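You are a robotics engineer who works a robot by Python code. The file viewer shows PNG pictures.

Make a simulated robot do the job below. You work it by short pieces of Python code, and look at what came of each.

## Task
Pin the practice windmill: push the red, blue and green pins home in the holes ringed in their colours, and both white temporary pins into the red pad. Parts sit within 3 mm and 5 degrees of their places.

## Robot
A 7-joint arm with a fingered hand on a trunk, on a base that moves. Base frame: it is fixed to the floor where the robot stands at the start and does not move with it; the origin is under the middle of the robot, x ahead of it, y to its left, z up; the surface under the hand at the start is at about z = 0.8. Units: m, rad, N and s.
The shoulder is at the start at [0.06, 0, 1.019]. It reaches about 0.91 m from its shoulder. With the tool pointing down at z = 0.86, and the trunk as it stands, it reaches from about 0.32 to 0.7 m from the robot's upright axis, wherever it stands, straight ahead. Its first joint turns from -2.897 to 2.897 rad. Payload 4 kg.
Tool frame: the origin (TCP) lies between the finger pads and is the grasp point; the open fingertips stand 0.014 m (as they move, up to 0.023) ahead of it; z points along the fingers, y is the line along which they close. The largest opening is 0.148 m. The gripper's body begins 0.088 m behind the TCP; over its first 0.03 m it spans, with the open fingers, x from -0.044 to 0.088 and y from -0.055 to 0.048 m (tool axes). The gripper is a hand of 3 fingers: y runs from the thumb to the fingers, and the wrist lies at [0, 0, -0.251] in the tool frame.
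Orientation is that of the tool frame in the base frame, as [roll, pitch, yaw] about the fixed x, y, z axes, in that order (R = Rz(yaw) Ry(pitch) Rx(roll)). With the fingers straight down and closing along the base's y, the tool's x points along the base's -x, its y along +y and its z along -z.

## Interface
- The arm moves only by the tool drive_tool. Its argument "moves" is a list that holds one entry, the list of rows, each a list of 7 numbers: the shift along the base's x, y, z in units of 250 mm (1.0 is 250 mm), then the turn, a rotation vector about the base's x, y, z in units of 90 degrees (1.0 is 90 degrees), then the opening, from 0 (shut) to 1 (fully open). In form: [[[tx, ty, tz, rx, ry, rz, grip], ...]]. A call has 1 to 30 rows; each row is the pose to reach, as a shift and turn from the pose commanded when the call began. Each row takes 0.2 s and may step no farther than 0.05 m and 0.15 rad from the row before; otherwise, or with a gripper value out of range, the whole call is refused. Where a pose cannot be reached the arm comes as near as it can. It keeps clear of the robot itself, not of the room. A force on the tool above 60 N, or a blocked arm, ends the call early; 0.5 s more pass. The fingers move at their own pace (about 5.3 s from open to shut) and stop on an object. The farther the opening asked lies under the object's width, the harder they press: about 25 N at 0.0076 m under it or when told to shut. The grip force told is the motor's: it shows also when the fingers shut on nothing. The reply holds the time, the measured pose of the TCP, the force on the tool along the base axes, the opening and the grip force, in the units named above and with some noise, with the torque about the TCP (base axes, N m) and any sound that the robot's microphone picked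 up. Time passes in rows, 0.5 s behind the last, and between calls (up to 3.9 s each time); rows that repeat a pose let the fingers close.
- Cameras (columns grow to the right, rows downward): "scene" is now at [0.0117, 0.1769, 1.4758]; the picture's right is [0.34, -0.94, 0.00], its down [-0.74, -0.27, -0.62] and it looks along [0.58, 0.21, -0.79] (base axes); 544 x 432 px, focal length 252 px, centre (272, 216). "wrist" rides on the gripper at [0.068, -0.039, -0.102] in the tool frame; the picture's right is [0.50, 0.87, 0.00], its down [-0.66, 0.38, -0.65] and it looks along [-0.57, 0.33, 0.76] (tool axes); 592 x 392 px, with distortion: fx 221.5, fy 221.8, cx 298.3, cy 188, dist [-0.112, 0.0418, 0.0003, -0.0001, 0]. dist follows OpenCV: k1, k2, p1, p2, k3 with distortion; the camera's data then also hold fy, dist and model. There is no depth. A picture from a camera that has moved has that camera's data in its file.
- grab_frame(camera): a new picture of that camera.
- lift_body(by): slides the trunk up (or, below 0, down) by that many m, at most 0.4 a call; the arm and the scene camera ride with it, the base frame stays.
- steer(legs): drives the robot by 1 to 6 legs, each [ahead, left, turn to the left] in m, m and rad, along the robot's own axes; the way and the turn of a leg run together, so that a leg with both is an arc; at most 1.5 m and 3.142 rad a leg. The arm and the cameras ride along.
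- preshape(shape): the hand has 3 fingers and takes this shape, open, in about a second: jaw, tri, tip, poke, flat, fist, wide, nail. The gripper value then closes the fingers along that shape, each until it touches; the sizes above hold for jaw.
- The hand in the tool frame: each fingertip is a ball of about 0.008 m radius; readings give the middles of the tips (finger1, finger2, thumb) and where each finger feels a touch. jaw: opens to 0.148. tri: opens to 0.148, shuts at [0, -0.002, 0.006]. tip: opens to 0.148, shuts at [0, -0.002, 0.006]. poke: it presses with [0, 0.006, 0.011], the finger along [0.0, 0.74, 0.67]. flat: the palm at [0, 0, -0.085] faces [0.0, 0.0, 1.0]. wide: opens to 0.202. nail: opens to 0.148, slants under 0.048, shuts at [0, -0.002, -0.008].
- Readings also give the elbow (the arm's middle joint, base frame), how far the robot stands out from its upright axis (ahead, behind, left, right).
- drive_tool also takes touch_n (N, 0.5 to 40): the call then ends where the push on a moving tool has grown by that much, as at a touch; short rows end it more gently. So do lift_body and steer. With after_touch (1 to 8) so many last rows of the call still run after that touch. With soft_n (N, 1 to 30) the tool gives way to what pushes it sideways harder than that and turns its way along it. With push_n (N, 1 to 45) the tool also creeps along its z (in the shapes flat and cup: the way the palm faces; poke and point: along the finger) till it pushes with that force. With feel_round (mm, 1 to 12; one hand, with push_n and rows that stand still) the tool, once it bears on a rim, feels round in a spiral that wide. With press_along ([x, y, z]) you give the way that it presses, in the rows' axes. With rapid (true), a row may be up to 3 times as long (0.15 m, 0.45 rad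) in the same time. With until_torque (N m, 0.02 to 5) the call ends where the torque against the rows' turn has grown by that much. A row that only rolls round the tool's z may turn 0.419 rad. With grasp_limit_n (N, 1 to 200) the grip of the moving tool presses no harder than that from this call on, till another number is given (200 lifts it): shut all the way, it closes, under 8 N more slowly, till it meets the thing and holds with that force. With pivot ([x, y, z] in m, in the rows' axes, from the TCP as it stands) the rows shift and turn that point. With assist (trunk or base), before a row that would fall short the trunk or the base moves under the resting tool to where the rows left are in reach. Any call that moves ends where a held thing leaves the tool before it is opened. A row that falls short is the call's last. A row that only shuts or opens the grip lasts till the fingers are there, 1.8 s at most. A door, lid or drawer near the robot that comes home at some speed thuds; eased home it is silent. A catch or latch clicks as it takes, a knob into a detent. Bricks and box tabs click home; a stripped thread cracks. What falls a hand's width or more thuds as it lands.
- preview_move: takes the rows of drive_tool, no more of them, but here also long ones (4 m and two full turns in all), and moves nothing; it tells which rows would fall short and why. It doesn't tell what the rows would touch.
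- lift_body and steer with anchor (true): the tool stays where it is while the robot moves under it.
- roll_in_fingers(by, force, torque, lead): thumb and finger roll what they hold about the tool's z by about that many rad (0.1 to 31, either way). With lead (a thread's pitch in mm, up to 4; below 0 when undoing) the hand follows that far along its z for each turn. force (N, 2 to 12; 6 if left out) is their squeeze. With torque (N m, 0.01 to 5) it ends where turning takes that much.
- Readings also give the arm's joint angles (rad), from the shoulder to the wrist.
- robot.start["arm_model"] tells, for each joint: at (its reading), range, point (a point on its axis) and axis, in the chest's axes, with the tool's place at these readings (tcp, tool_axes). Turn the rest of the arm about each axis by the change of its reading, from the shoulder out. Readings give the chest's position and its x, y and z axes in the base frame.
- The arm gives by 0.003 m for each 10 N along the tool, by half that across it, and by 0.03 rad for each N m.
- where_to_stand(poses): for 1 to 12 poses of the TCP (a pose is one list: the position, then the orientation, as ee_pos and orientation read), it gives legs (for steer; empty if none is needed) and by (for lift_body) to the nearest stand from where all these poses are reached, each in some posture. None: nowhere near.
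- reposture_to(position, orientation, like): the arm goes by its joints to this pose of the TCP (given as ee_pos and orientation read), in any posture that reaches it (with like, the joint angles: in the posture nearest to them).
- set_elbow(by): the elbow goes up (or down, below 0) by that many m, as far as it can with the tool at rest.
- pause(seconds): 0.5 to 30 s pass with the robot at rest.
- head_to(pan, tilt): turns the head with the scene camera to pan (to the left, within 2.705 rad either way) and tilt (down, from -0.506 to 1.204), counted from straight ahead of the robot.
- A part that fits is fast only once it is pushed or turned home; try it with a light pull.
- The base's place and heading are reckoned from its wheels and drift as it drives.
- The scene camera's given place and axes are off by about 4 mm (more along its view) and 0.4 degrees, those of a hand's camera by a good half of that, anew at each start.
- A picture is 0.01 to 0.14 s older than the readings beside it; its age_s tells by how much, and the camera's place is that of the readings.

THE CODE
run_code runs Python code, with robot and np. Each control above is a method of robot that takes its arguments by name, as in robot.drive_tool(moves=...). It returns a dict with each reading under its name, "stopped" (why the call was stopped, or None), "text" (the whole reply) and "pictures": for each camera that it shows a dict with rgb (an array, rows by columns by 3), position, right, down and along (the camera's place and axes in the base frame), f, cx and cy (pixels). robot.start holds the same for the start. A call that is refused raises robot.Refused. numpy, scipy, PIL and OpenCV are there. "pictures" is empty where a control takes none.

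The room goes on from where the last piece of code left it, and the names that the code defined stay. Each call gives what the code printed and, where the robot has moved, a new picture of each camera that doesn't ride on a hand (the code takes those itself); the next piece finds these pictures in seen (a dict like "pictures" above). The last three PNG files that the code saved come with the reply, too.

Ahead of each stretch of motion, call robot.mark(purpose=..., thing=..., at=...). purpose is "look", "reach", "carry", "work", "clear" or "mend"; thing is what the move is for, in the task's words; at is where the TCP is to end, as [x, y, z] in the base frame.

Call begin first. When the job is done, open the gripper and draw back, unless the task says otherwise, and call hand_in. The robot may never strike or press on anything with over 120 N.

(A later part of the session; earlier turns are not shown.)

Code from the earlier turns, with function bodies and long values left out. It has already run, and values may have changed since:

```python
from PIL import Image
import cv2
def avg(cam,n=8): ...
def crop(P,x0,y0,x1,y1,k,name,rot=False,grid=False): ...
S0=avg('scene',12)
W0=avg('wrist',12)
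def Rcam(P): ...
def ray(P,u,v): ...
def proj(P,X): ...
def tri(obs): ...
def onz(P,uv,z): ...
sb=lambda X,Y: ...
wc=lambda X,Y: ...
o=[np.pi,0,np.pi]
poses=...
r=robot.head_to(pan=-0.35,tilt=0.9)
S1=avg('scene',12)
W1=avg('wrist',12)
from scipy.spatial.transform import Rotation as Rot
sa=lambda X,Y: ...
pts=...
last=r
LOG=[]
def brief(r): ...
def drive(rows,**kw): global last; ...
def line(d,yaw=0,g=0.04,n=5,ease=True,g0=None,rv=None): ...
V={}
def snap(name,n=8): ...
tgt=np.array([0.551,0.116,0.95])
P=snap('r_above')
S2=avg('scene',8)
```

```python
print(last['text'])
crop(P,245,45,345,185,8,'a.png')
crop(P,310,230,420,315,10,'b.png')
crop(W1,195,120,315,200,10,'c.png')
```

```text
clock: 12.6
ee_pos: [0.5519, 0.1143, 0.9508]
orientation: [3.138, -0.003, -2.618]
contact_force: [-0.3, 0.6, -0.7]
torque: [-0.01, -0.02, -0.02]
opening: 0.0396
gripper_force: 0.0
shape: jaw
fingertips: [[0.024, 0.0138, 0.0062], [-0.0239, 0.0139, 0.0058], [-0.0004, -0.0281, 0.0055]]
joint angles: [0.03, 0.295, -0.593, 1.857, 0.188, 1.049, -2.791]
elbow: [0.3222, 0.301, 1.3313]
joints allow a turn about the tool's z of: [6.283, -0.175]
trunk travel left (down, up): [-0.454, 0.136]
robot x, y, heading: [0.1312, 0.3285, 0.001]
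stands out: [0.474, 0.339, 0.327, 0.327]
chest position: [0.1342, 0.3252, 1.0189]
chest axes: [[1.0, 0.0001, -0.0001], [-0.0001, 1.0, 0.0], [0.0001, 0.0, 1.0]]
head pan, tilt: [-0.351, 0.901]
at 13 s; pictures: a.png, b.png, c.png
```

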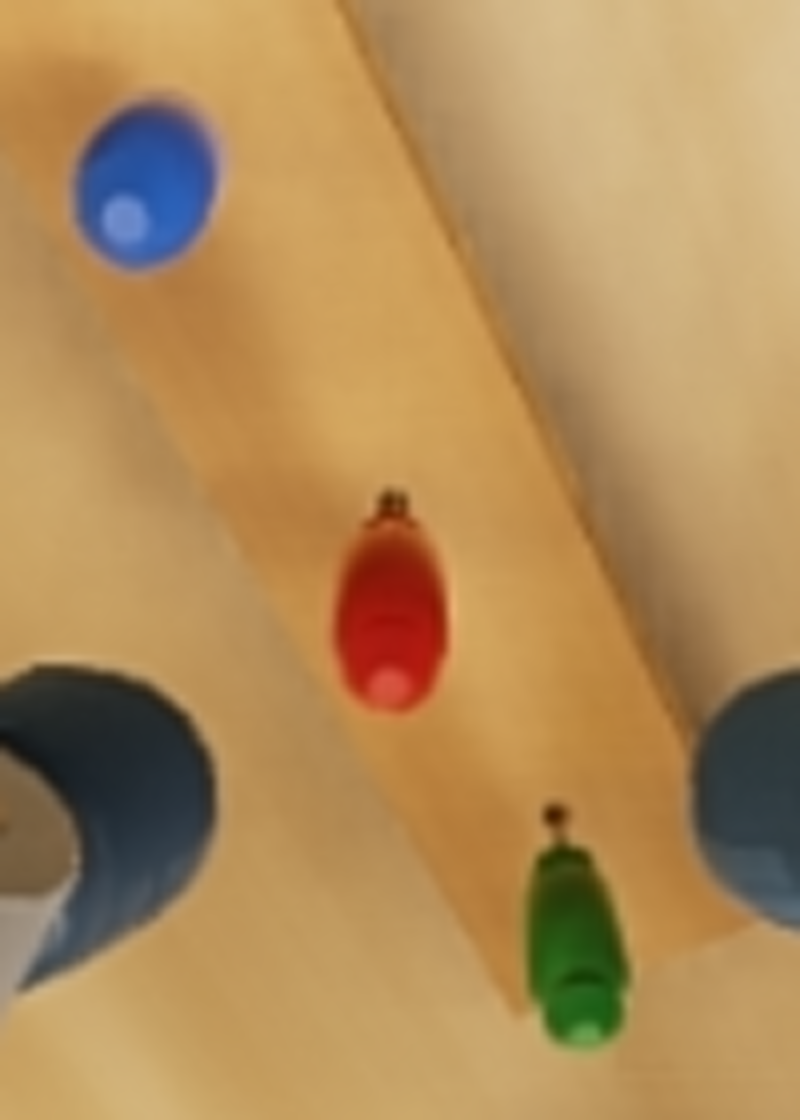

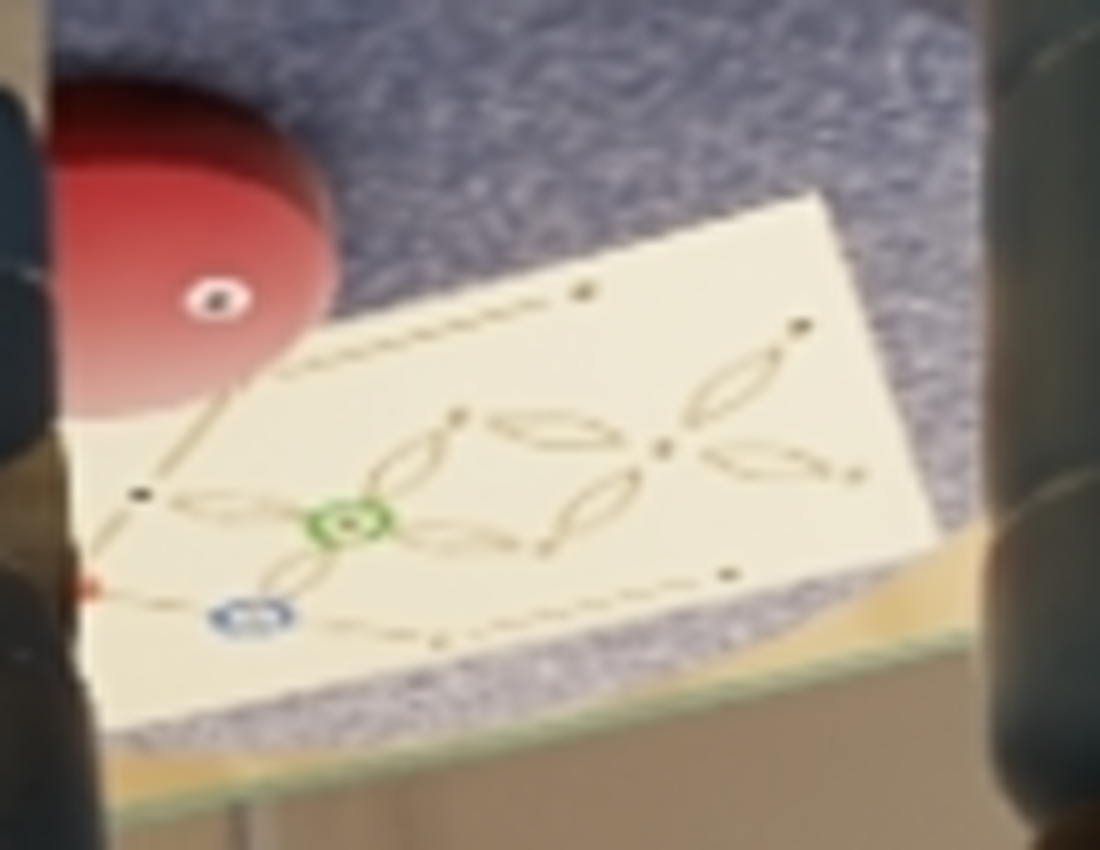

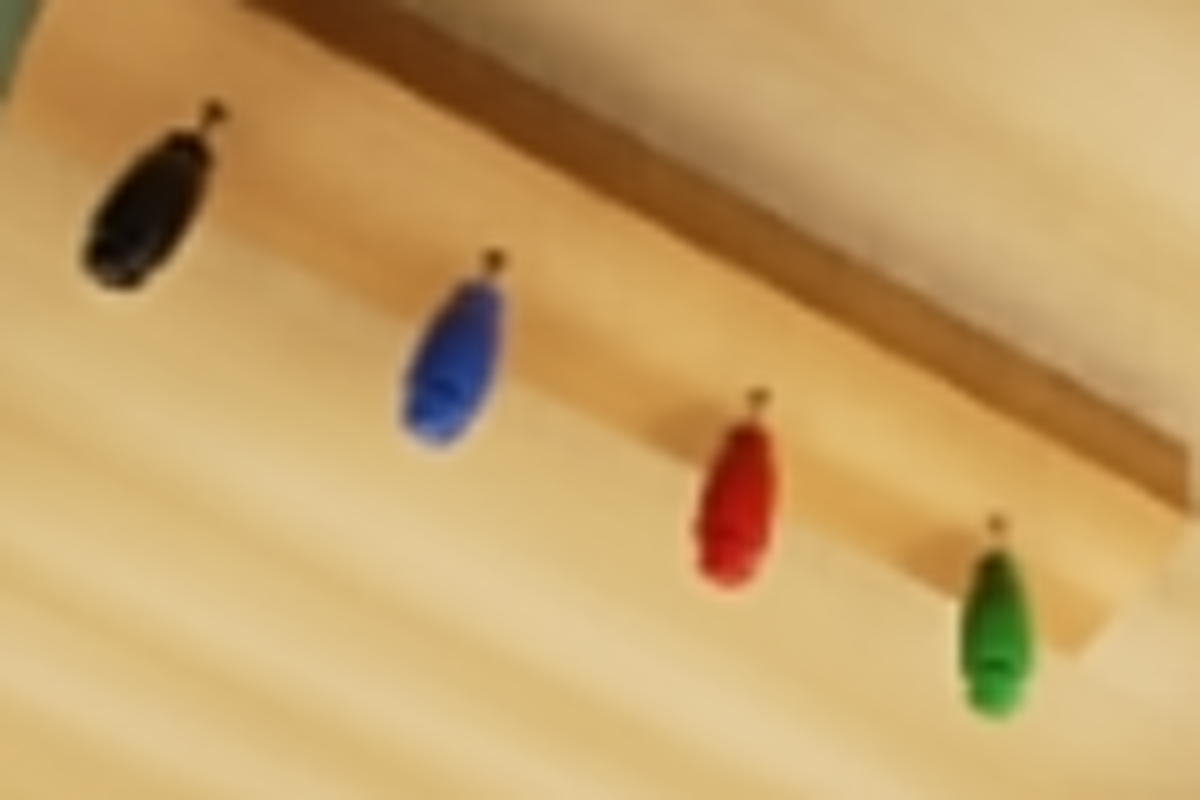

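```python
from scipy.optimize import least_squares
OBS={}
def add(view,box,d,rot=None):
    x0,y0,k=box
    for n,(X,Y) in d.items():
        OBS[(view,n)]=(x0+X/k-.5,y0+Y/k-.5) if not rot else (x0-X/k-.5,y0-Y/k-.5)
add('r_above',(245,45,8),{'Rh':(393,503),'Gh':(556,815),'Rt':(390,685),'Gt':(586,1032),'Bt':(125,220)})
add('r_above',(310,230,10),{'pad2':(217,300),'ringG':(349,523),'ringB':(251,617),'d1':(141,494),'d2':(459,415),'d3':(542,548),'d4':(663,447),'d5':(800,326),'d6':(853,476),'d7':(584,292),'d8':(728,574),'d9':(438,641),'c3':(817,188)})
add('w1',(195,120,10),{'Kh':(214,112),'Bh':(494,261),'Rh':(759,398),'Gh':(997,524),'Rt':(725,576),'Gt':(994,705),'Bt':(431,431)})
add('w1',(450,340,5),{'pad1':(573,487),'pad2':(517,527),'ringR':(444,405),'ringB':(361,414),'ringG':(357,462),'d2':(353,517),'d3':(268,473),'d4':(259,527),'d5':(249,588),'d6':(163,542),'d7':(348,574),'d8':(177,489),'d9':(276,427),'d10':(448,502),'c3':(292,639),'c4':(93,526),'c1':(378,353),'c2':(575,428)},rot=True)
CAL=np.zeros(6); PT={}; DV={}
def corr(P,c=None,dv=None):
    c=CAL if c is None else c
    R=Rcam(P); Q=dict(P); pos=np.array(P['position'])+R@c[:3]; R2=R@Rot.from_rotvec(c[3:]).as_matrix()
    if dv is not None: pos=pos+dv[:3]; R2=Rot.from_rotvec(dv[3:]).as_matrix()@R2
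    Q['position']=pos; Q['right'],Q['down'],Q['along']=R2.T; return Q
PAPER=['ringR','ringB','ringG','c1','c2','c3','c4']+['d%d'%i for i in range(1,12)]
EXTRA=[]
def BA(show=True):
    global CAL,PT,DV
    names=sorted({n for (v,n) in OBS if sum(1 for (a,b) in OBS if b==n)>=2})
    views=sorted({v for (v,n) in OBS})
    X0=np.array([tri([(V[v],OBS[v,n]) for v in views if (v,n) in OBS])[0] for n in names])
    nv=len(views)
    def un(x): return x[:6],dict(zip(views,x[6:6+6*nv].reshape(-1,6))),dict(zip(names,x[6+6*nv:].reshape(-1,3)))
    def f(x,det=False):
        c,dv,pt=un(x); res=[c[:3]/0.002,c[3:]/0.004]; D={}
        for v in views:
            res+= [dv[v][:3]/0.0004,dv[v][3:]/0.001]
            Q=corr(V[v],c,dv[v]); ns=[n for n in names if (v,n) in OBS]
            if not ns: continue
            e=np.atleast_2d(proj(Q,np.array([pt[n] for n in ns])))-np.array([OBS[v,n] for n in ns])
            res.append(e.ravel()/0.25)
            for n,ee in zip(ns,e): D[v,n]=ee
        for grp in [PAPER,['Rh','Gh','Bh','Kh'],['Rt','Gt','Bt','Kt'],['pad1','pad2']]:
            z=np.array([pt[n][2] for n in grp if n in pt])
            if len(z)>1: res.append((z-z.mean())/0.0001)
        for fn in EXTRA: res.append(np.ravel(fn(c,dv,pt)))
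        return D if det else np.concatenate(res)
    s=least_squares(f,np.r_[CAL,np.zeros(6*nv),X0.ravel()],x_scale=0.001)
    CAL,DV,PT=un(s.x); sd=np.sqrt(np.diag(np.linalg.inv(s.jac.T@s.jac))); c_,_,p_=un(sd)
    D=f(s.x,True)
    print('CAL',CAL,'sd',c_,'rms',np.sqrt(np.mean([e@e/2 for e in D.values()])))
    print('big',{k:e for k,e in D.items() if e@e>0.5})
    for n in names:
        if show is True and n[0] not in 'dc' or (show is not True and n in show): print(n,PT[n],p_[n])
BA(); print(DV)
```

```text
CAL [-0.0019  0.0008  0.0007 -0.0009 -0.0034  0.0006] sd [0.0016 0.0018 0.0018 0.0029 0.003  0.0035] rms 0.10849381189804512
big {}
Bt [0.5551 0.0643 0.8835] [0.0015 0.0017 0.0027]
Gh [0.5618 0.1649 0.8321] [0.0015 0.0015 0.003 ]
Gt [0.561  0.1648 0.8835] [0.0015 0.0015 0.0027]
Rh [0.5586 0.1148 0.8321] [0.0015 0.0016 0.003 ]
Rt [0.5582 0.1148 0.8835] [0.0015 0.0015 0.0027]
pad2 [0.6155 0.3172 0.8793] [0.0018 0.002  0.0028]
ringB [0.6726 0.4671 0.8571] [0.0022 0.0023 0.0029]
ringG [0.6399 0.4385 0.8571] [0.002  0.0021 0.0029]
{'r_above': array([0.    , 0.0002, 0.0001, 0.0004, 0.    , 0.    ]), 'w1': array([-0.    , -0.0002, -0.0001, -0.0004,  0.0001, -0.0002])}
at 13 s; pictures: none, as the robot has not moved
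```

```python
def toolpose_r(r): return np.array(r['ee_pos']),Rot.from_euler('xyz',r['orientation']).as_matrix()
W0['r']=robot.start
for Pp in [W0,W1,V['r_above']]:
    p,R=toolpose_r(Pp['r']); print(R.T@(Pp['position']-p),(R.T@Rcam(Pp)).T.ravel())
def show(P,box,name,pts=(),circ=(),lines=()):
    x0,y0,x1,y1,k=box
    im=np.clip(cv2.resize(np.asarray(P['rgb'],np.float32)[y0:y1,x0:x1],None,fx=k,fy=k,interpolation=cv2.INTER_CUBIC),0,255).astype(np.uint8).copy()
    T=lambda uv:(int(round((uv[0]+.5-x0)*k-.5)),int(round((uv[1]+.5-y0)*k-.5)))
    for uv in pts: cv2.drawMarker(im,T(uv),(0,255,255),cv2.MARKER_CROSS,9,1)
    for L in lines:
        cv2.polylines(im,[np.array([T(u) for u in L])],False,(0,255,255),1)
    Image.fromarray(im).save(name)
def ball(Q,c,rad):
    d=c-Q['position'];L=np.linalg.norm(d);d/=L;a=np.cross(d,[0,0,1.]);a/=np.linalg.norm(a);b=np.cross(d,a)
    t=np.linspace(0,2*np.pi,60);rr=rad*L/np.sqrt(L*L-rad*rad)
    return proj(Q,c+rr*(np.outer(np.cos(t),a)+np.outer(np.sin(t),b)))
for Pp,box,nm in [(V['r_above'],(210,110,400,250,6),'a.png'),(W1,(110,60,500,290,3),'b.png')]:
    p,R=toolpose_r(Pp['r'])
    show(Pp,box,nm,lines=[ball(Pp,p+R@np.array(t),0.008) for t in Pp['r']['fingertips']])
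```

```text
[ 0.0688 -0.0402 -0.1027] [ 0.5013  0.8653  0.0009 -0.6527  0.3789 -0.656  -0.568   0.3283  0.7547]
[ 0.0699 -0.0403 -0.1021] [ 0.4996  0.8663  0.0013 -0.6539  0.3782 -0.6553 -0.5681  0.3265  0.7554]
[ 0.0699 -0.0389 -0.1005] [ 0.5003  0.8659  0.0012 -0.6549  0.3793 -0.6536 -0.5664  0.3262  0.7568]
at 13 s; pictures: a.png, b.png
```

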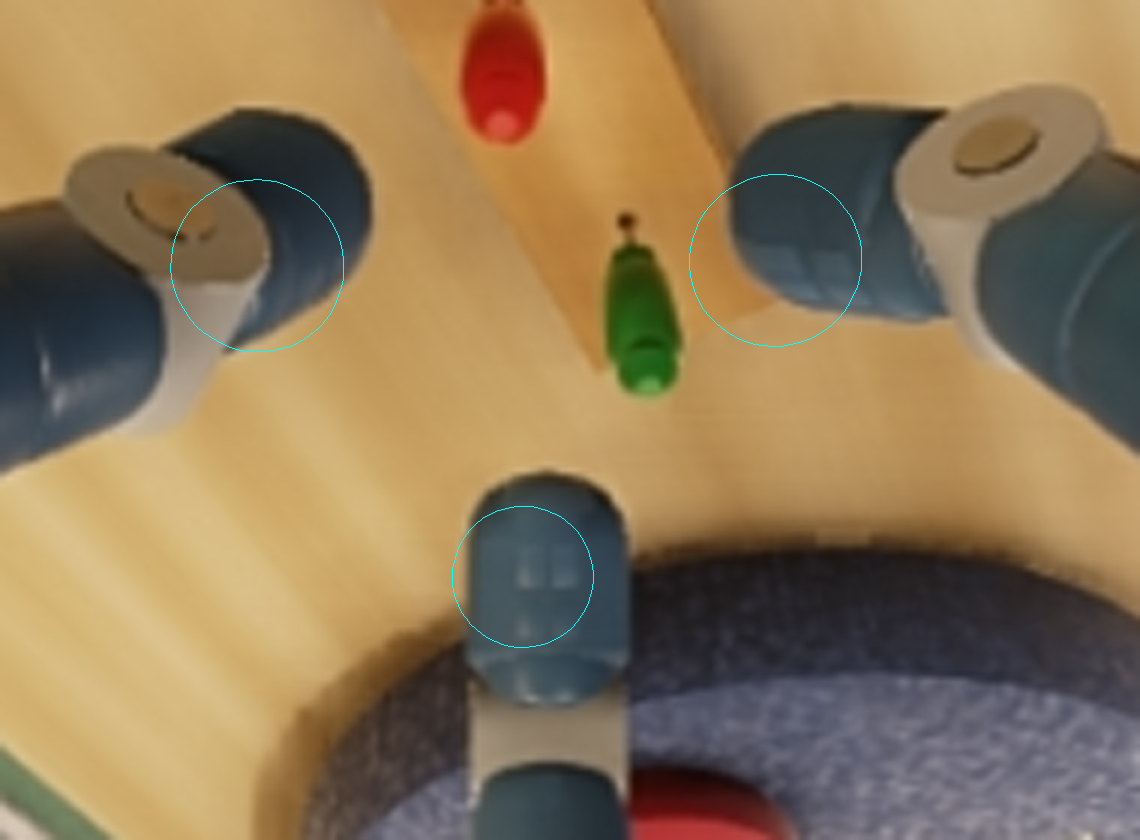

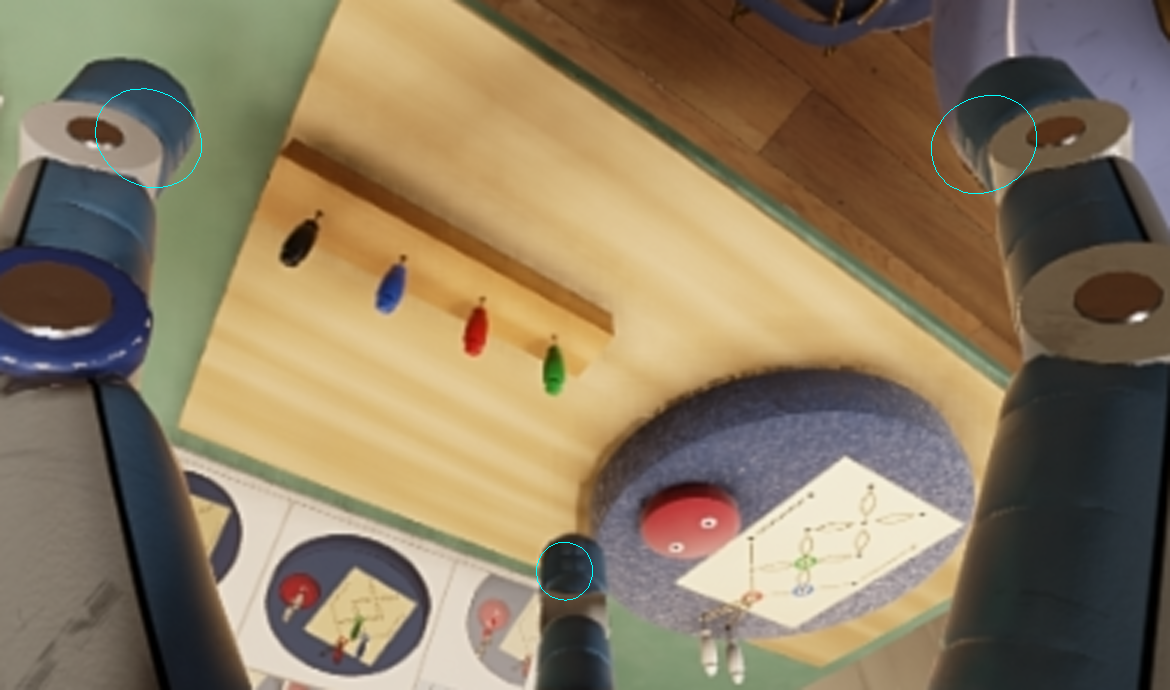

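```python
crop(V['r_above'],260,180,340,340,7,'a.png')
crop(V['r_above'],120,110,480,210,4,'b.png')
from scipy import ndimage as ndi
def edge(P,v,u0,u1):
    a=np.asarray(P['rgb'])[v-1:v+2,u0:u1+1].mean(0); g=np.linalg.norm(np.diff(a,axis=0),axis=1); i=np.argmax(g[1:-1])+1
    w=g[i-1:i+2]; return u0+i+.5+(w[2]-w[0])/w.sum()
for v in [198,204,210,216,245,255,268,295,305,315]:
    a,b=edge(V['r_above'],v,280,293),edge(V['r_above'],v,309,324);print(v,a.round(2),b.round(2),((a+b)/2).round(2))
for v in [245,250,255,275,285,310,318]:
    a,b=edge(W1,v,282,295),edge(W1,v,307,322);print(v,a.round(2),b.round(2),((a+b)/2).round(2))
for v in [215,235,255,275,295,325,332]:
    a,b=edge(V['r_above'],v,188,210),edge(V['r_above'],v,402,416);print(v,a.round(2),b.round(2),((a+b)/2).round(2))
```

```text
198 287.71 313.66 300.69
204 287.34 314.57 300.95
210 287.33 314.51 300.92
216 287.39 314.51 300.95
245 288.77 314.4 301.58
255 287.85 314.68 301.27
268 287.72 315.37 301.54
295 286.52 317.07 301.8
305 284.73 319.3 302.01
315 283.77 320.22 302.0
245 290.2 310.56 300.38
250 289.8 311.24 300.52
255 289.63 309.18 299.41
275 289.36 312.4 300.88
285 288.49 313.21 300.85
310 286.69 316.23 301.46
318 285.34 318.45 301.9
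215 192.81 408.4 300.6
235 196.26 407.88 302.07
255 198.12 407.95 303.03
275 200.09 407.85 303.97
295 203.02 408.39 305.71
325 203.22 408.59 305.9
332 204.23 407.73 305.98
at 13 s; pictures: a.png, b.png
```

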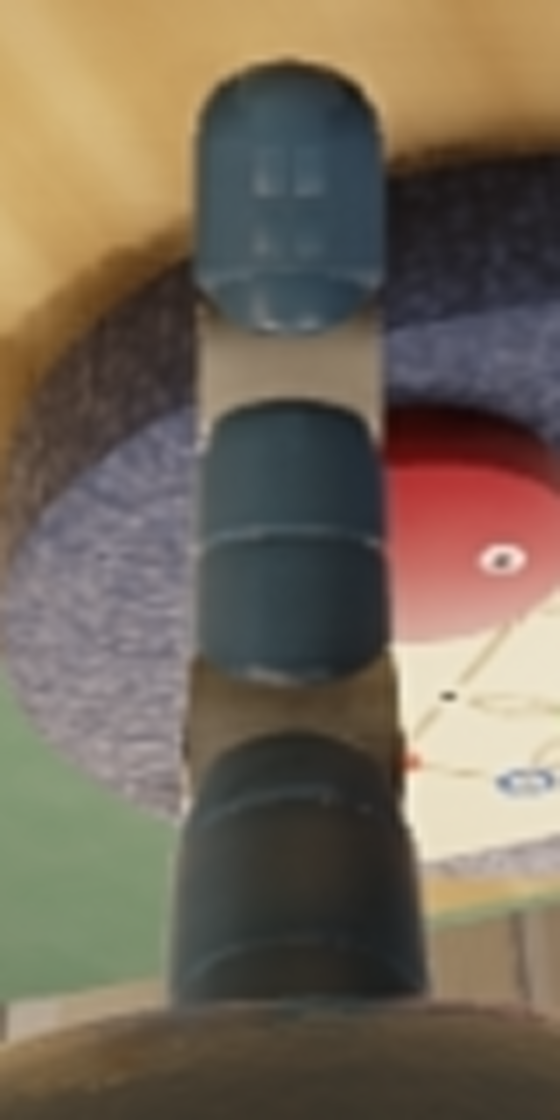

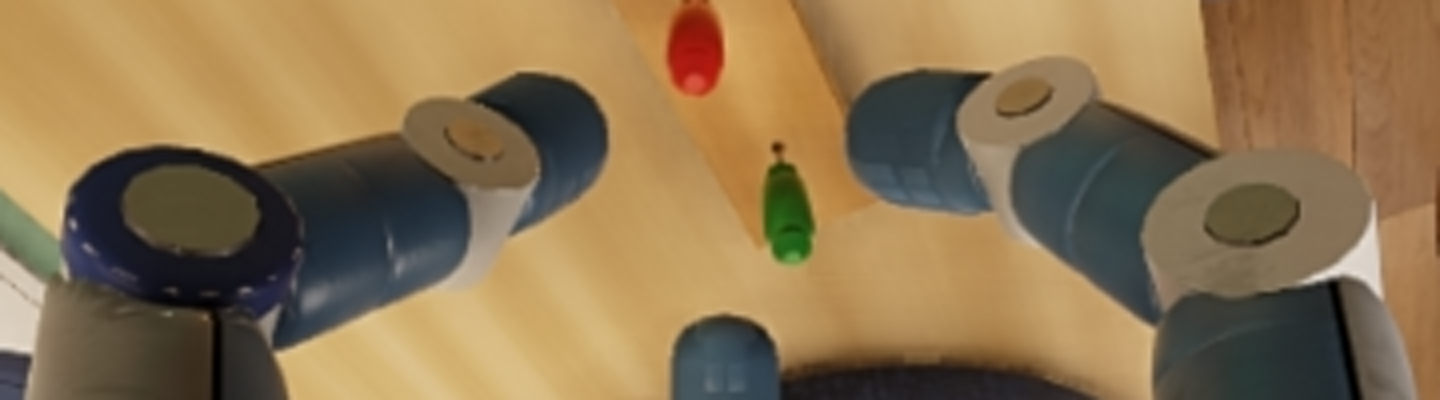

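```python
MP=np.array([0.0678,-0.0391,-0.102])
al=np.array([-0.5665,0.3271,0.7563]);al/=np.linalg.norm(al);ri=np.array([0.5,np.sqrt(3)/2,0]);MR=np.array([ri,np.cross(al,ri),al]).T
def tool(P):
    R=Rcam(P)@MR.T; return np.array(P['position'])-R@MP,R
ID=dict(W1);ID.update(position=np.zeros(3),right=[1,0,0],down=[0,1,0],along=[0,0,1])
SYM=[]
for u,v,z in [(300.93,207,0.15),(300.45,250,0.185),(302.0,310,0.107),(301.8,315,0.115),(305.95,328,0.04)]:
    d=ray(ID,u,v)[1];SYM.append(d/d[2]*z)
SYM=np.array(SYM)
EXTRA[:]=[lambda c,dv,pt:(Rot.from_rotvec(c[3:]).apply(SYM)+c[:3])[:,0]/0.0002]
BA()
for v in V: p,R=tool(V[v]); print(v,p,R[:,2],V[v]['r']['ee_pos'])
p,R=tool(V['r_above'])
tgt=np.r_[(PT['Rt'][:2]+PT['Rh'][:2])/2,PT['Rt'][2]-0.008]
print(tgt,tgt-p)
```

```text
CAL [-0.0014  0.001   0.0009 -0.0006 -0.0027  0.0017] sd [0.0002 0.0017 0.0018 0.0028 0.0016 0.0027] rms 0.10872662056114799
big {}
Bt [0.5546 0.065  0.8836] [0.0009 0.0011 0.0026]
Gh [0.5613 0.1655 0.8323] [0.001  0.0011 0.0029]
Gt [0.5605 0.1654 0.8836] [0.0009 0.0011 0.0026]
Rh [0.558  0.1155 0.8323] [0.001  0.0011 0.0029]
Rt [0.5577 0.1155 0.8836] [0.0009 0.001  0.0026]
pad2 [0.6151 0.3176 0.8795] [0.0012 0.0018 0.0028]
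ringB [0.672  0.4672 0.8574] [0.0015 0.0021 0.0028]
ringG [0.6394 0.4387 0.8574] [0.0013 0.002  0.0028]
w1 [0.4127 0.0918 1.056 ] [-0.0001 -0.001  -1.    ] [0.4146, 0.0931, 1.0557]
r_above [0.55   0.1133 0.9493] [-0.0037  0.0004 -1.    ] [0.5519, 0.1143, 0.9508]
[0.5579 0.1155 0.8756] [ 0.0079  0.0021 -0.0737]
at 13 s; pictures: none, as the robot has not moved
```

```python
robot.mark(purpose='reach',thing='red pin',at=[float(x) for x in tgt])
drive(line(tgt-p,g=0.03,n=8))
P=snap('r_at'); p,R=tool(P); print(p,R[:,2])
Q=corr(P)
show(P,(230,90,370,250,7),'a.png',pts=[proj(Q,PT[n]) for n in ['Rt','Rh','Gt','Gh']],lines=[proj(Q,np.array([p+R[:,2]*t for t in np.linspace(-0.03,0.07,10)]))])
crop(P,0,0,592,392,2,'b.png')
crop(P,230,90,370,250,7,'c.png')
```

```text
{'stopped': None, 'clock': 14.5, 'ee_pos': [0.5593, 0.1168, 0.8751], 'orientation': [3.138, -0.003, -2.618], 'contact_force': [-0.3, -0.9, 0.4], 'torque': [0.0, 0.02, 0.01], 'opening': 0.0312, 'gripper_force': 0.0}
  tips [[0.0196, 0.0108, 0.0062], [-0.0204, 0.0116, 0.0062], [-0.0003, -0.0227, 0.0056]] {"joints allow a turn about the tool's z of": [6.283, -1.222]}
[0.559  0.1169 0.8756] [-0.0026  0.002  -1.    ]
at 15 s; pictures: scene, a.png, b.png, c.png
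```

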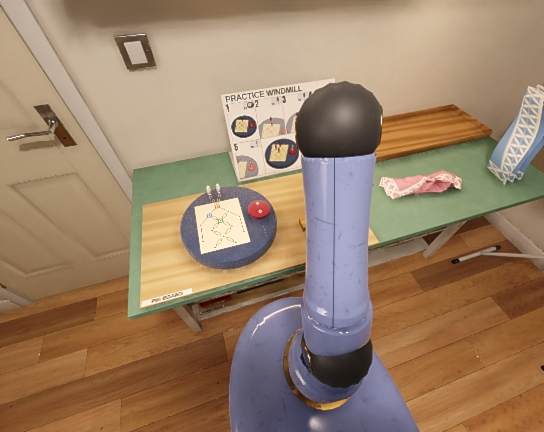

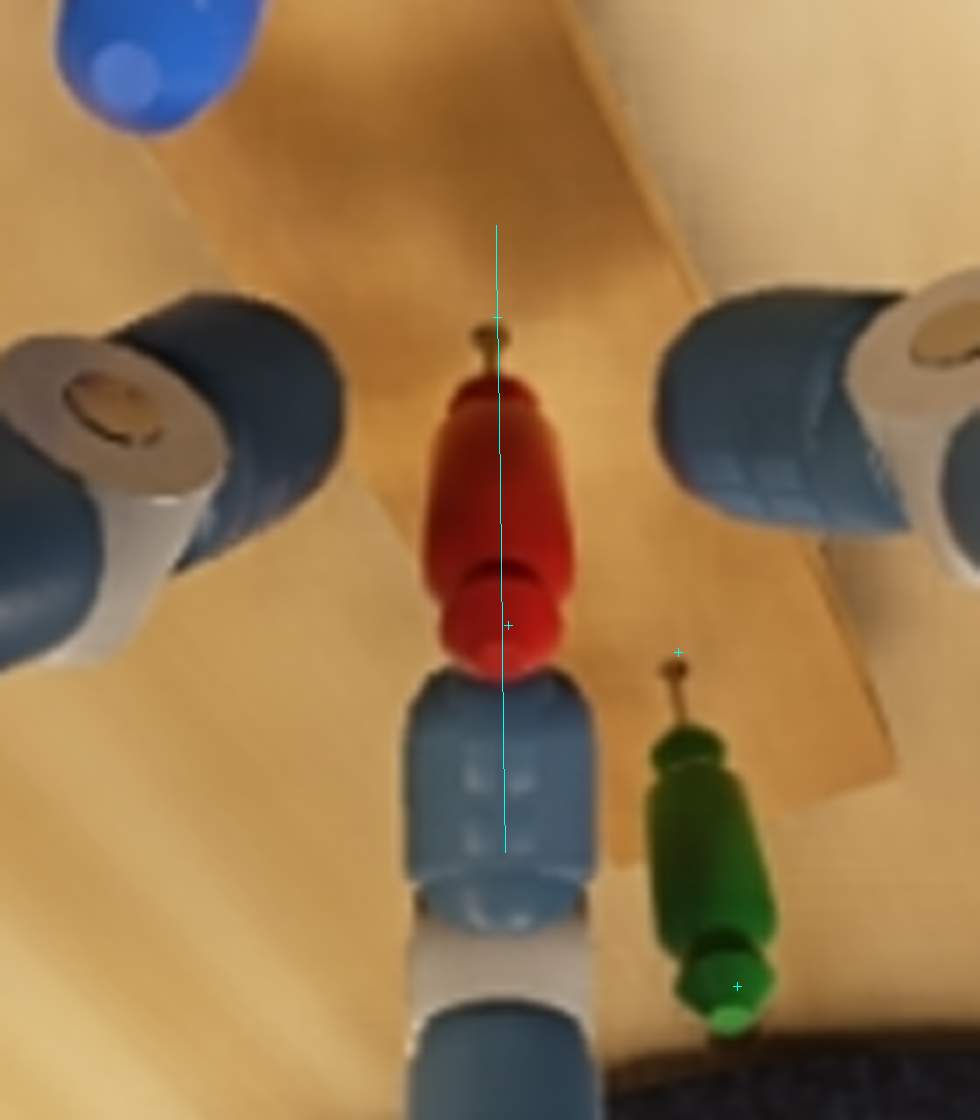

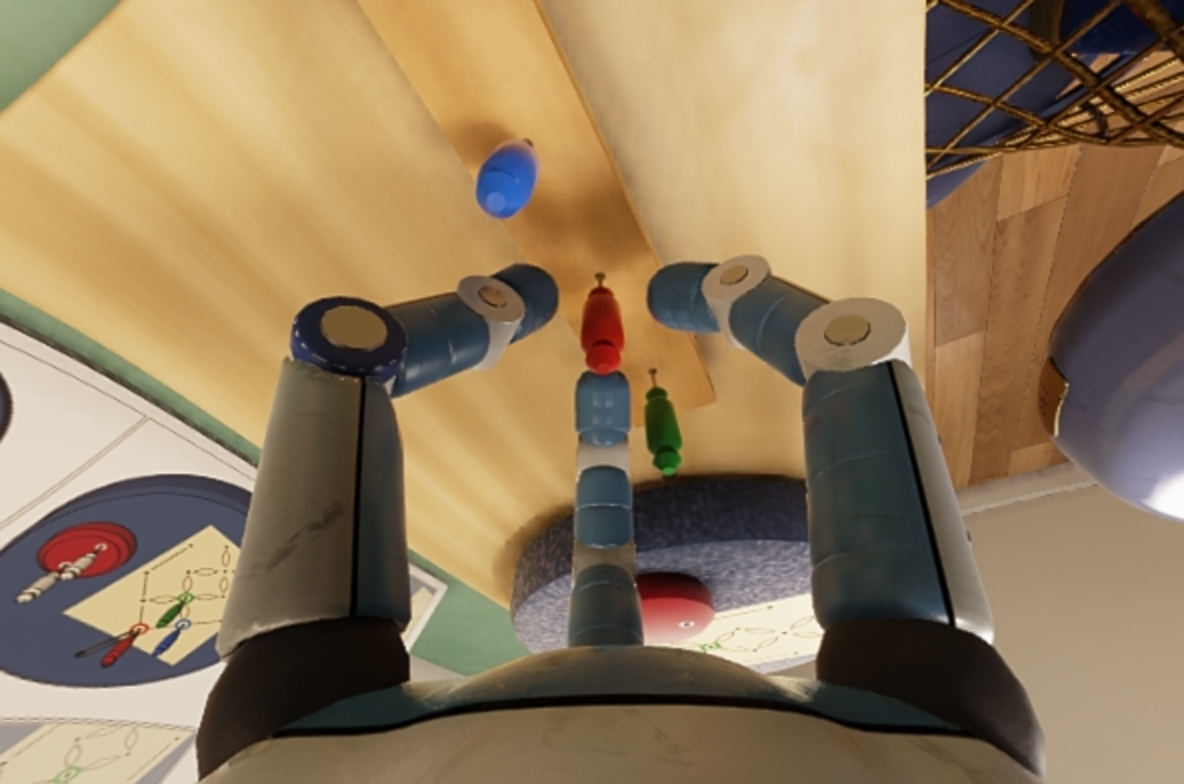

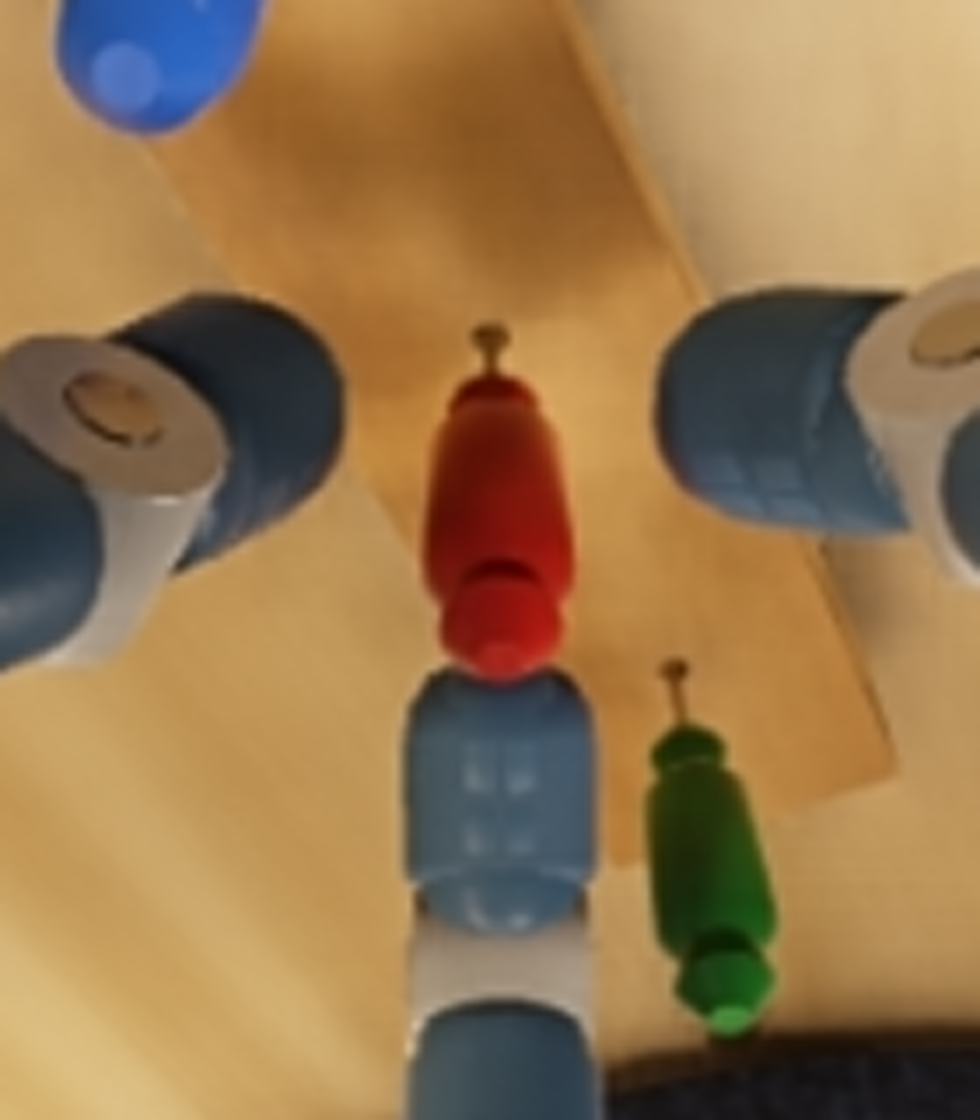

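```python
def useee(P):
    if 'pos_given' not in P: P['pos_given']=P['position']; P['R_given']=Rcam(P)
    p,R=toolpose_r(P['r']); P['position']=p+R@MP; P['right'],P['down'],P['along']=(R@MR).T; return P
def snap(name,n=8):
    P=avg('wrist',n); P['r']={k:v for k,v in last.items() if k!='pictures'}; V[name]=useee(P); return P
for v in V: useee(V[v])
add('r_at',(230,90,7),{'Rh':(491,338),'Gh':(674,670),'Rt':(502,662),'Gt':(731,1019),'Bt':(126,77)})
crop(P,300,280,400,345,10,'a.png')
BA(); print(DV)
```

```text
CAL [-0.0013  0.0024  0.0021 -0.0029 -0.0028  0.0019] sd [0.0002 0.0016 0.0017 0.0022 0.0015 0.0026] rms 0.12353530549833922
big {}
Bt [0.5567 0.0676 0.8866] [0.0008 0.0011 0.0022]
Gh [0.5637 0.1677 0.8345] [0.0007 0.0011 0.0024]
Gt [0.5628 0.1672 0.8867] [0.0007 0.001  0.0022]
Rh [0.5605 0.1179 0.8345] [0.0008 0.001  0.0024]
Rt [0.5598 0.1175 0.8866] [0.0007 0.001  0.0022]
pad2 [0.617  0.3182 0.8826] [0.0011 0.0017 0.0025]
ringB [0.6736 0.4669 0.8609] [0.0013 0.0019 0.0024]
ringG [0.6412 0.4385 0.8609] [0.0012 0.0018 0.0024]
{'r_above': array([-0.0002,  0.0002, -0.0002, -0.0004,  0.0004,  0.0001]), 'r_at': array([ 0.    ,  0.    , -0.    ,  0.0003, -0.0002,  0.0001]), 'w1': array([ 0.0001, -0.0002,  0.0002, -0.0001, -0.0005, -0.0005])}
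at 15 s; pictures: a.png
```

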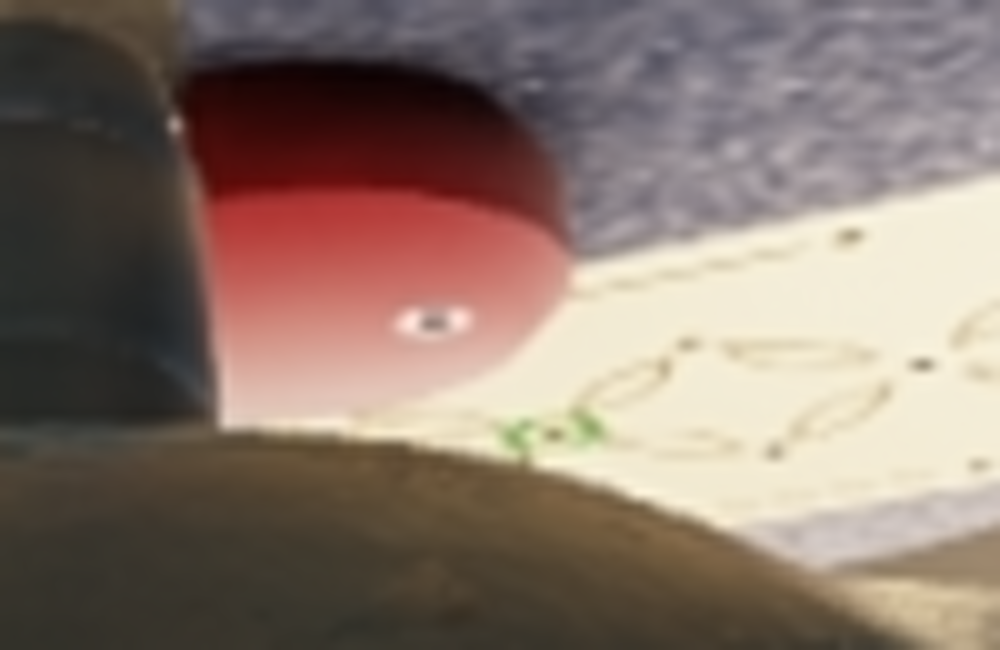

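```python
add('r_at',(300,280,10),{'pad2':(433,322),'ringG':(553,434),'d2':(688,344),'d3':(774,452),'d4':(921,364),'d7':(851,236),'d8':(979,465)})
BA()
def cam(v): return corr(V[v],CAL,DV.get(v))
def onaxis(Q,uv,xy):
    o,d=ray(Q,*uv); t=(np.array(xy[:2])-o[:2])@d[:2]/(d[:2]@d[:2]); return o+t*d
Q=cam('r_at'); c7=lambda X,Y:(230+X/7-.5,90+Y/7-.5)
for nm,a,b,k in [('collar',(652,755),(724,748),'G'),('low',(646,815),(745,800),'G'),('wide',(658,930),(776,910),'G'),('ball',(678,990),(773,980),'G'),('collar',(448,405),(539,405),'R'),('low',(430,470),(562,470),'R'),('wide',(423,562),(573,562),'R'),('ball',(441,627),(563,625),'R')]:
    A,B=[onaxis(Q,c7(*q),PT[k+'t']) for q in (a,b)]; print(nm,(A+B)/2,np.linalg.norm(A-B))
print(last['ee_pos'])
```

```text
CAL [-0.0013  0.0024  0.0021 -0.0032 -0.003   0.0016] sd [0.0002 0.0016 0.0017 0.0021 0.0015 0.0026] rms 0.12551832876145042
big {}
Bt [0.5567 0.0676 0.8868] [0.0008 0.0011 0.0022]
Gh [0.5638 0.1676 0.8347] [0.0007 0.0011 0.0024]
Gt [0.5629 0.1671 0.8868] [0.0007 0.001  0.0022]
Rh [0.5605 0.1178 0.8347] [0.0008 0.001  0.0024]
Rt [0.5599 0.1175 0.8868] [0.0007 0.001  0.0022]
pad2 [0.6174 0.3189 0.882 ] [0.0009 0.0015 0.0023]
ringB [0.674  0.4677 0.8604] [0.0012 0.0018 0.0024]
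ringG [0.6415 0.4393 0.8604] [0.0011 0.0016 0.0024]
collar [0.5632 0.1668 0.8499] 0.00815621040333056
low [0.5633 0.1667 0.8588] 0.010850287430627128
wide [0.5628 0.1668 0.8749] 0.012056447073090861
ball [0.5629 0.1668 0.8831] 0.009256549403869786
collar [0.56   0.1171 0.8494] 0.00860941931042004
low [0.5598 0.117  0.861 ] 0.0117155313667719
wide [0.5598 0.1169 0.8748] 0.012281551250736334
ball [0.5597 0.1172 0.8829] 0.009508873637794905
[0.5593, 0.1168, 0.8751]
at 15 s; pictures: none, as the robot has not moved
```

```python
robot.mark(purpose='reach',thing='red pin',at=[0.5598,0.1172,0.875])
drive([[0.0005,0.0003,0,0,0,0,0.0]]*5,grasp_limit_n=15)
print(last['text'])
P=snap('r_grip'); crop(P,230,90,370,250,7,'a.png')
```

```text
{'stopped': None, 'clock': 16.9, 'ee_pos': [0.5594, 0.1157, 0.8757], 'orientation': [3.138, -0.001, -2.618], 'contact_force': [0.2, 0.8, -1.1], 'torque': [0.01, 0.02, 0.0], 'opening': 0.0099, 'gripper_force': 14.8}
  tips [[0.0099, 0.006, 0.0059], [-0.0096, 0.0041, 0.0052], [0.0001, -0.0109, 0.0054]] {'mean force': [-0.12, 0.84, 0.09], 'touch': [[0.0057, 0.0042, 0.0045], [-0.0046, 0.0022, 0.0059], [0.0011, -0.0057, 0.0045]], "joints allow a turn about the tool's z of": [6.283, -1.222]}
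clock: 16.9
ee_pos: [0.5594, 0.1157, 0.8757]
orientation: [3.138, -0.001, -2.618]
contact_force: [0.2, 0.8, -1.1]
mean force: [-0.12, 0.84, 0.09]
torque: [0.01, 0.02, 0.0]
opening: 0.0099
gripper_force: 14.8
shape: jaw
fingertips: [[0.0099, 0.006, 0.0059], [-0.0096, 0.0041, 0.0052], [0.0001, -0.0109, 0.0054]]
touch: [[0.0057, 0.0042, 0.0045], [-0.0046, 0.0022, 0.0059], [0.0011, -0.0057, 0.0045]]
joint angles: [0.059, 0.433, -0.555, 1.932, 0.297, 0.862, -2.864]
elbow: [0.3604, 0.2962, 1.3097]
joints allow a turn about the tool's z of: [6.283, -1.222]
trunk travel left (down, up): [-0.454, 0.136]
robot x, y, heading: [0.1312, 0.3285, 0.001]
stands out: [0.484, 0.339, 0.327, 0.327]
chest position: [0.1341, 0.3253, 1.0189]
chest axes: [[1.0, 0.0001, -0.0001], [-0.0001, 1.0, -0.0001], [0.0001, 0.0001, 1.0]]
head pan, tilt: [-0.351, 0.901]
at 17 s; pictures: scene, a.png
```

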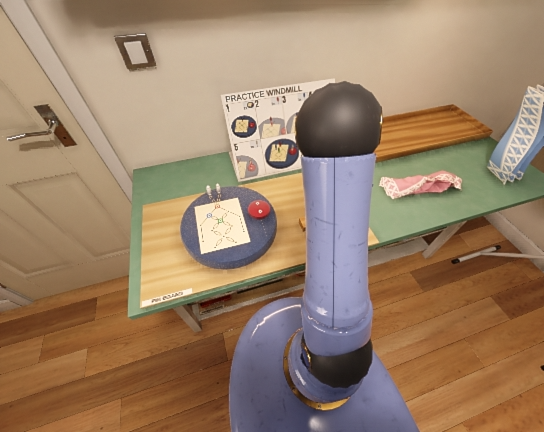

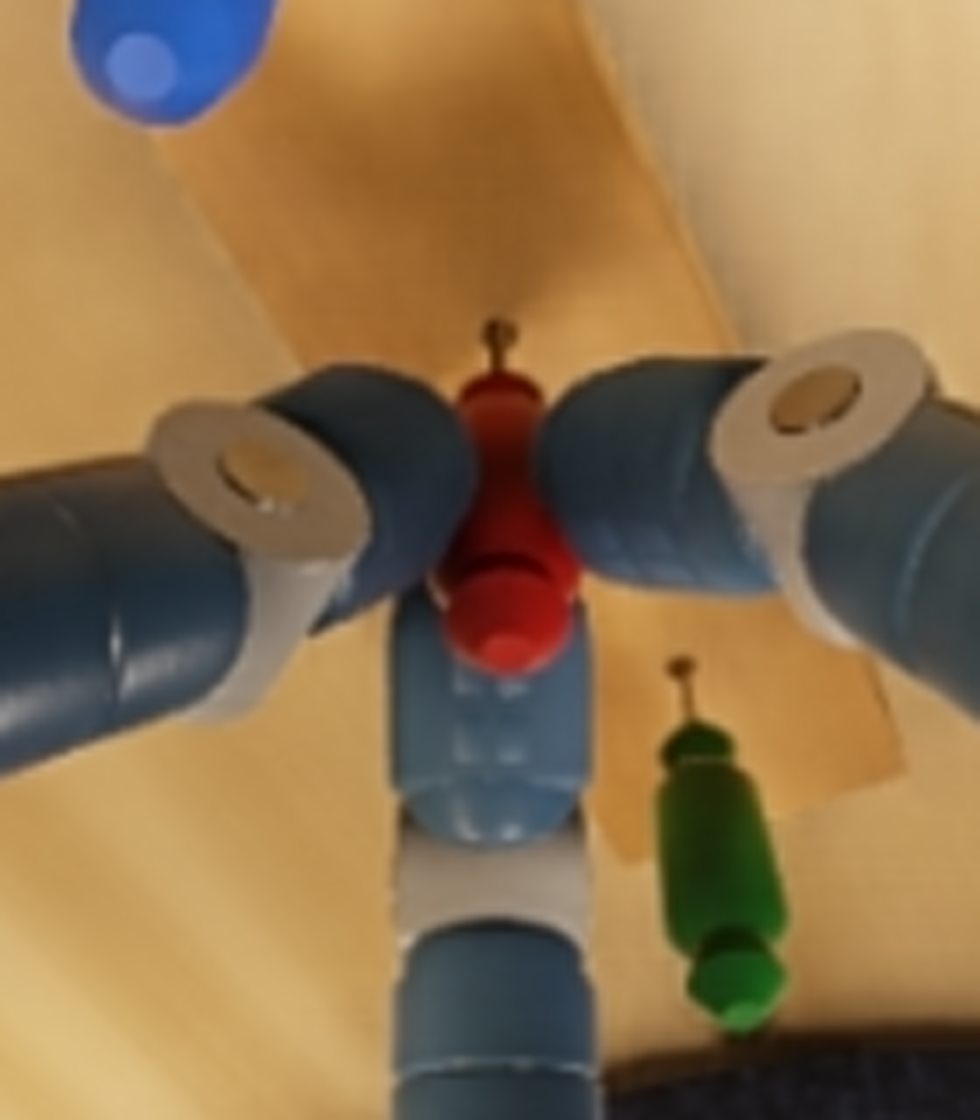

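```python
robot.mark(purpose='carry',thing='red pin',at=[0.70,0.435,0.935])
drive([[0,0,z,0,0,0,0] for z in [0.002,0.005,0.009,0.014,0.02,0.028,0.04,0.052,0.06]])
P=snap('r_lift'); crop(P,230,80,370,240,7,'a.png')
```

```text
{'stopped': None, 'clock': 19.2, 'ee_pos': [0.5589, 0.1164, 0.9373], 'orientation': [3.139, 0.0, -2.62], 'contact_force': [-0.6, 0.5, 0.0], 'torque': [-0.01, -0.03, 0.02], 'opening': 0.0097, 'gripper_force': 10.3}
  tips [[0.011, 0.0054, 0.0055], [-0.0091, 0.0048, 0.0064], [0.0002, -0.0119, 0.005]] {'touch': [[0.0054, 0.0042, 0.0051], [-0.0047, 0.0024, 0.0064], [-0.0007, -0.0065, 0.0053]], "joints allow a turn about the tool's z of": [6.283, -0.349]}
at 19 s; pictures: scene, a.png
```

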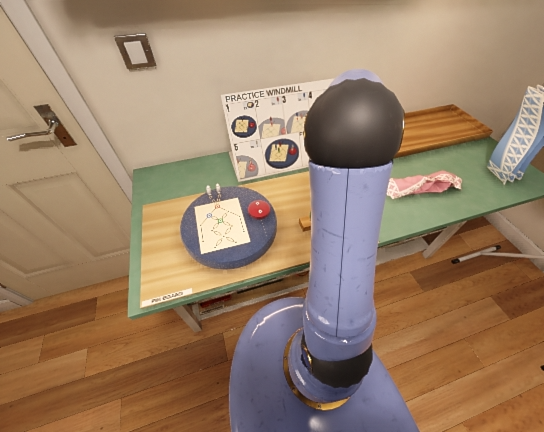

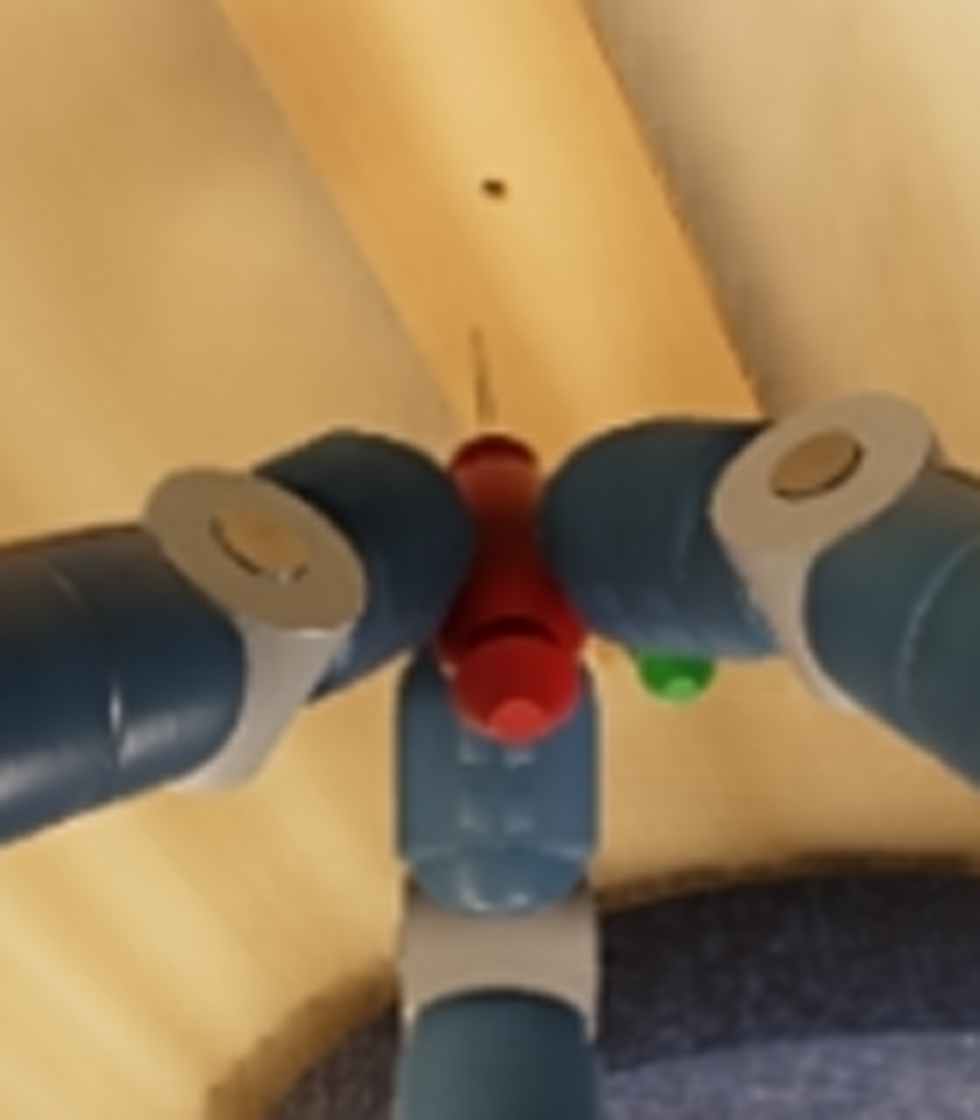

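```python
add('r_lift',(230,80,7),{'Rh':(493,188),'Gt':(680,686)})
add('r_grip',(230,90,7),{'Rh':(499,332),'Gh':(682,667),'Gt':(741,1016),'Bt':(141,67)})
BA(show=['Rh','ringG'])
def camT():  # camera in the tool frame
    Q=dict(W1);Q['position']=MP;Q['right'],Q['down'],Q['along']=MR.T;return corr(Q)
cc=lambda X,Y:(230+X/7-.5,80+Y/7-.5)
top=onaxis(camT(),cc(514,718),[0,0]);tip=onaxis(camT(),cc(476,328),[0,0]);print(top,tip)
ringR=onz(cam('w1'),OBS['w1','ringR'],PT['ringG'][2]);print(ringR)
p,R=toolpose_r(last)
a=R@(tip-top);a/=np.linalg.norm(a);rv=np.cross(a,[0,0,-1.]);print(a,rv)
R2=Rot.from_rotvec(rv).as_matrix()@R
tgt=ringR+[0,0,0.022]-R2@tip;print(tgt)
def arc(d,h,n,g=0,rv=(0,0,0),g0=None):
    t=np.arange(1,n+1)/n;s=t*t*(3-2*t)
    return [list(np.array(d)*a+[0,0,h*np.sin(np.pi*b)])+list(np.array(rv)*a)+[g] for a,b in zip(s,t)]
robot.mark(purpose='carry',thing='red pin',at=[float(x) for x in tgt])
drive(arc(tgt-p,0.03,16,rv=rv))
P=snap('r_over'); crop(P,230,80,370,240,7,'a.png'); crop(P,0,0,592,392,2,'b.png')
```

```text
CAL [-0.0013  0.0025  0.0023 -0.0016 -0.0033  0.0009] sd [0.0002 0.0016 0.0017 0.002  0.0015 0.0025] rms 0.13006812744560228
big {}
Rh [0.5601 0.1174 0.8347] [0.0007 0.001  0.0023]
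ringG [0.6408 0.4382 0.86  ] [0.001  0.0016 0.0023]
[ 0.0004  0.0007 -0.0108] [-0.0012 -0.0021  0.0565]
[0.6994 0.4344 0.86  ]
[ 0.0397 -0.0218 -0.999 ] [0.0218 0.0397 0.    ]
[0.6997 0.4343 0.9386]
{'stopped': None, 'clock': 22.7, 'ee_pos': [0.6999, 0.4358, 0.9374], 'orientation': [3.099, -0.024, -2.616], 'contact_force': [-0.8, 0.2, 0.4], 'torque': [0.0, 0.04, -0.01], 'opening': 0.0096, 'gripper_force': 9.9}
  tips [[0.011, 0.0054, 0.0055], [-0.0091, 0.0048, 0.0064], [0.0003, -0.0108, 0.0052]] {'touch': [[0.006, 0.0039, 0.0049], [-0.0055, 0.002, 0.0052], [0.0001, -0.0063, 0.0055]], "joints allow a turn about the tool's z of": [5.585, -1.047]}
at 23 s; pictures: scene, a.png, b.png
```

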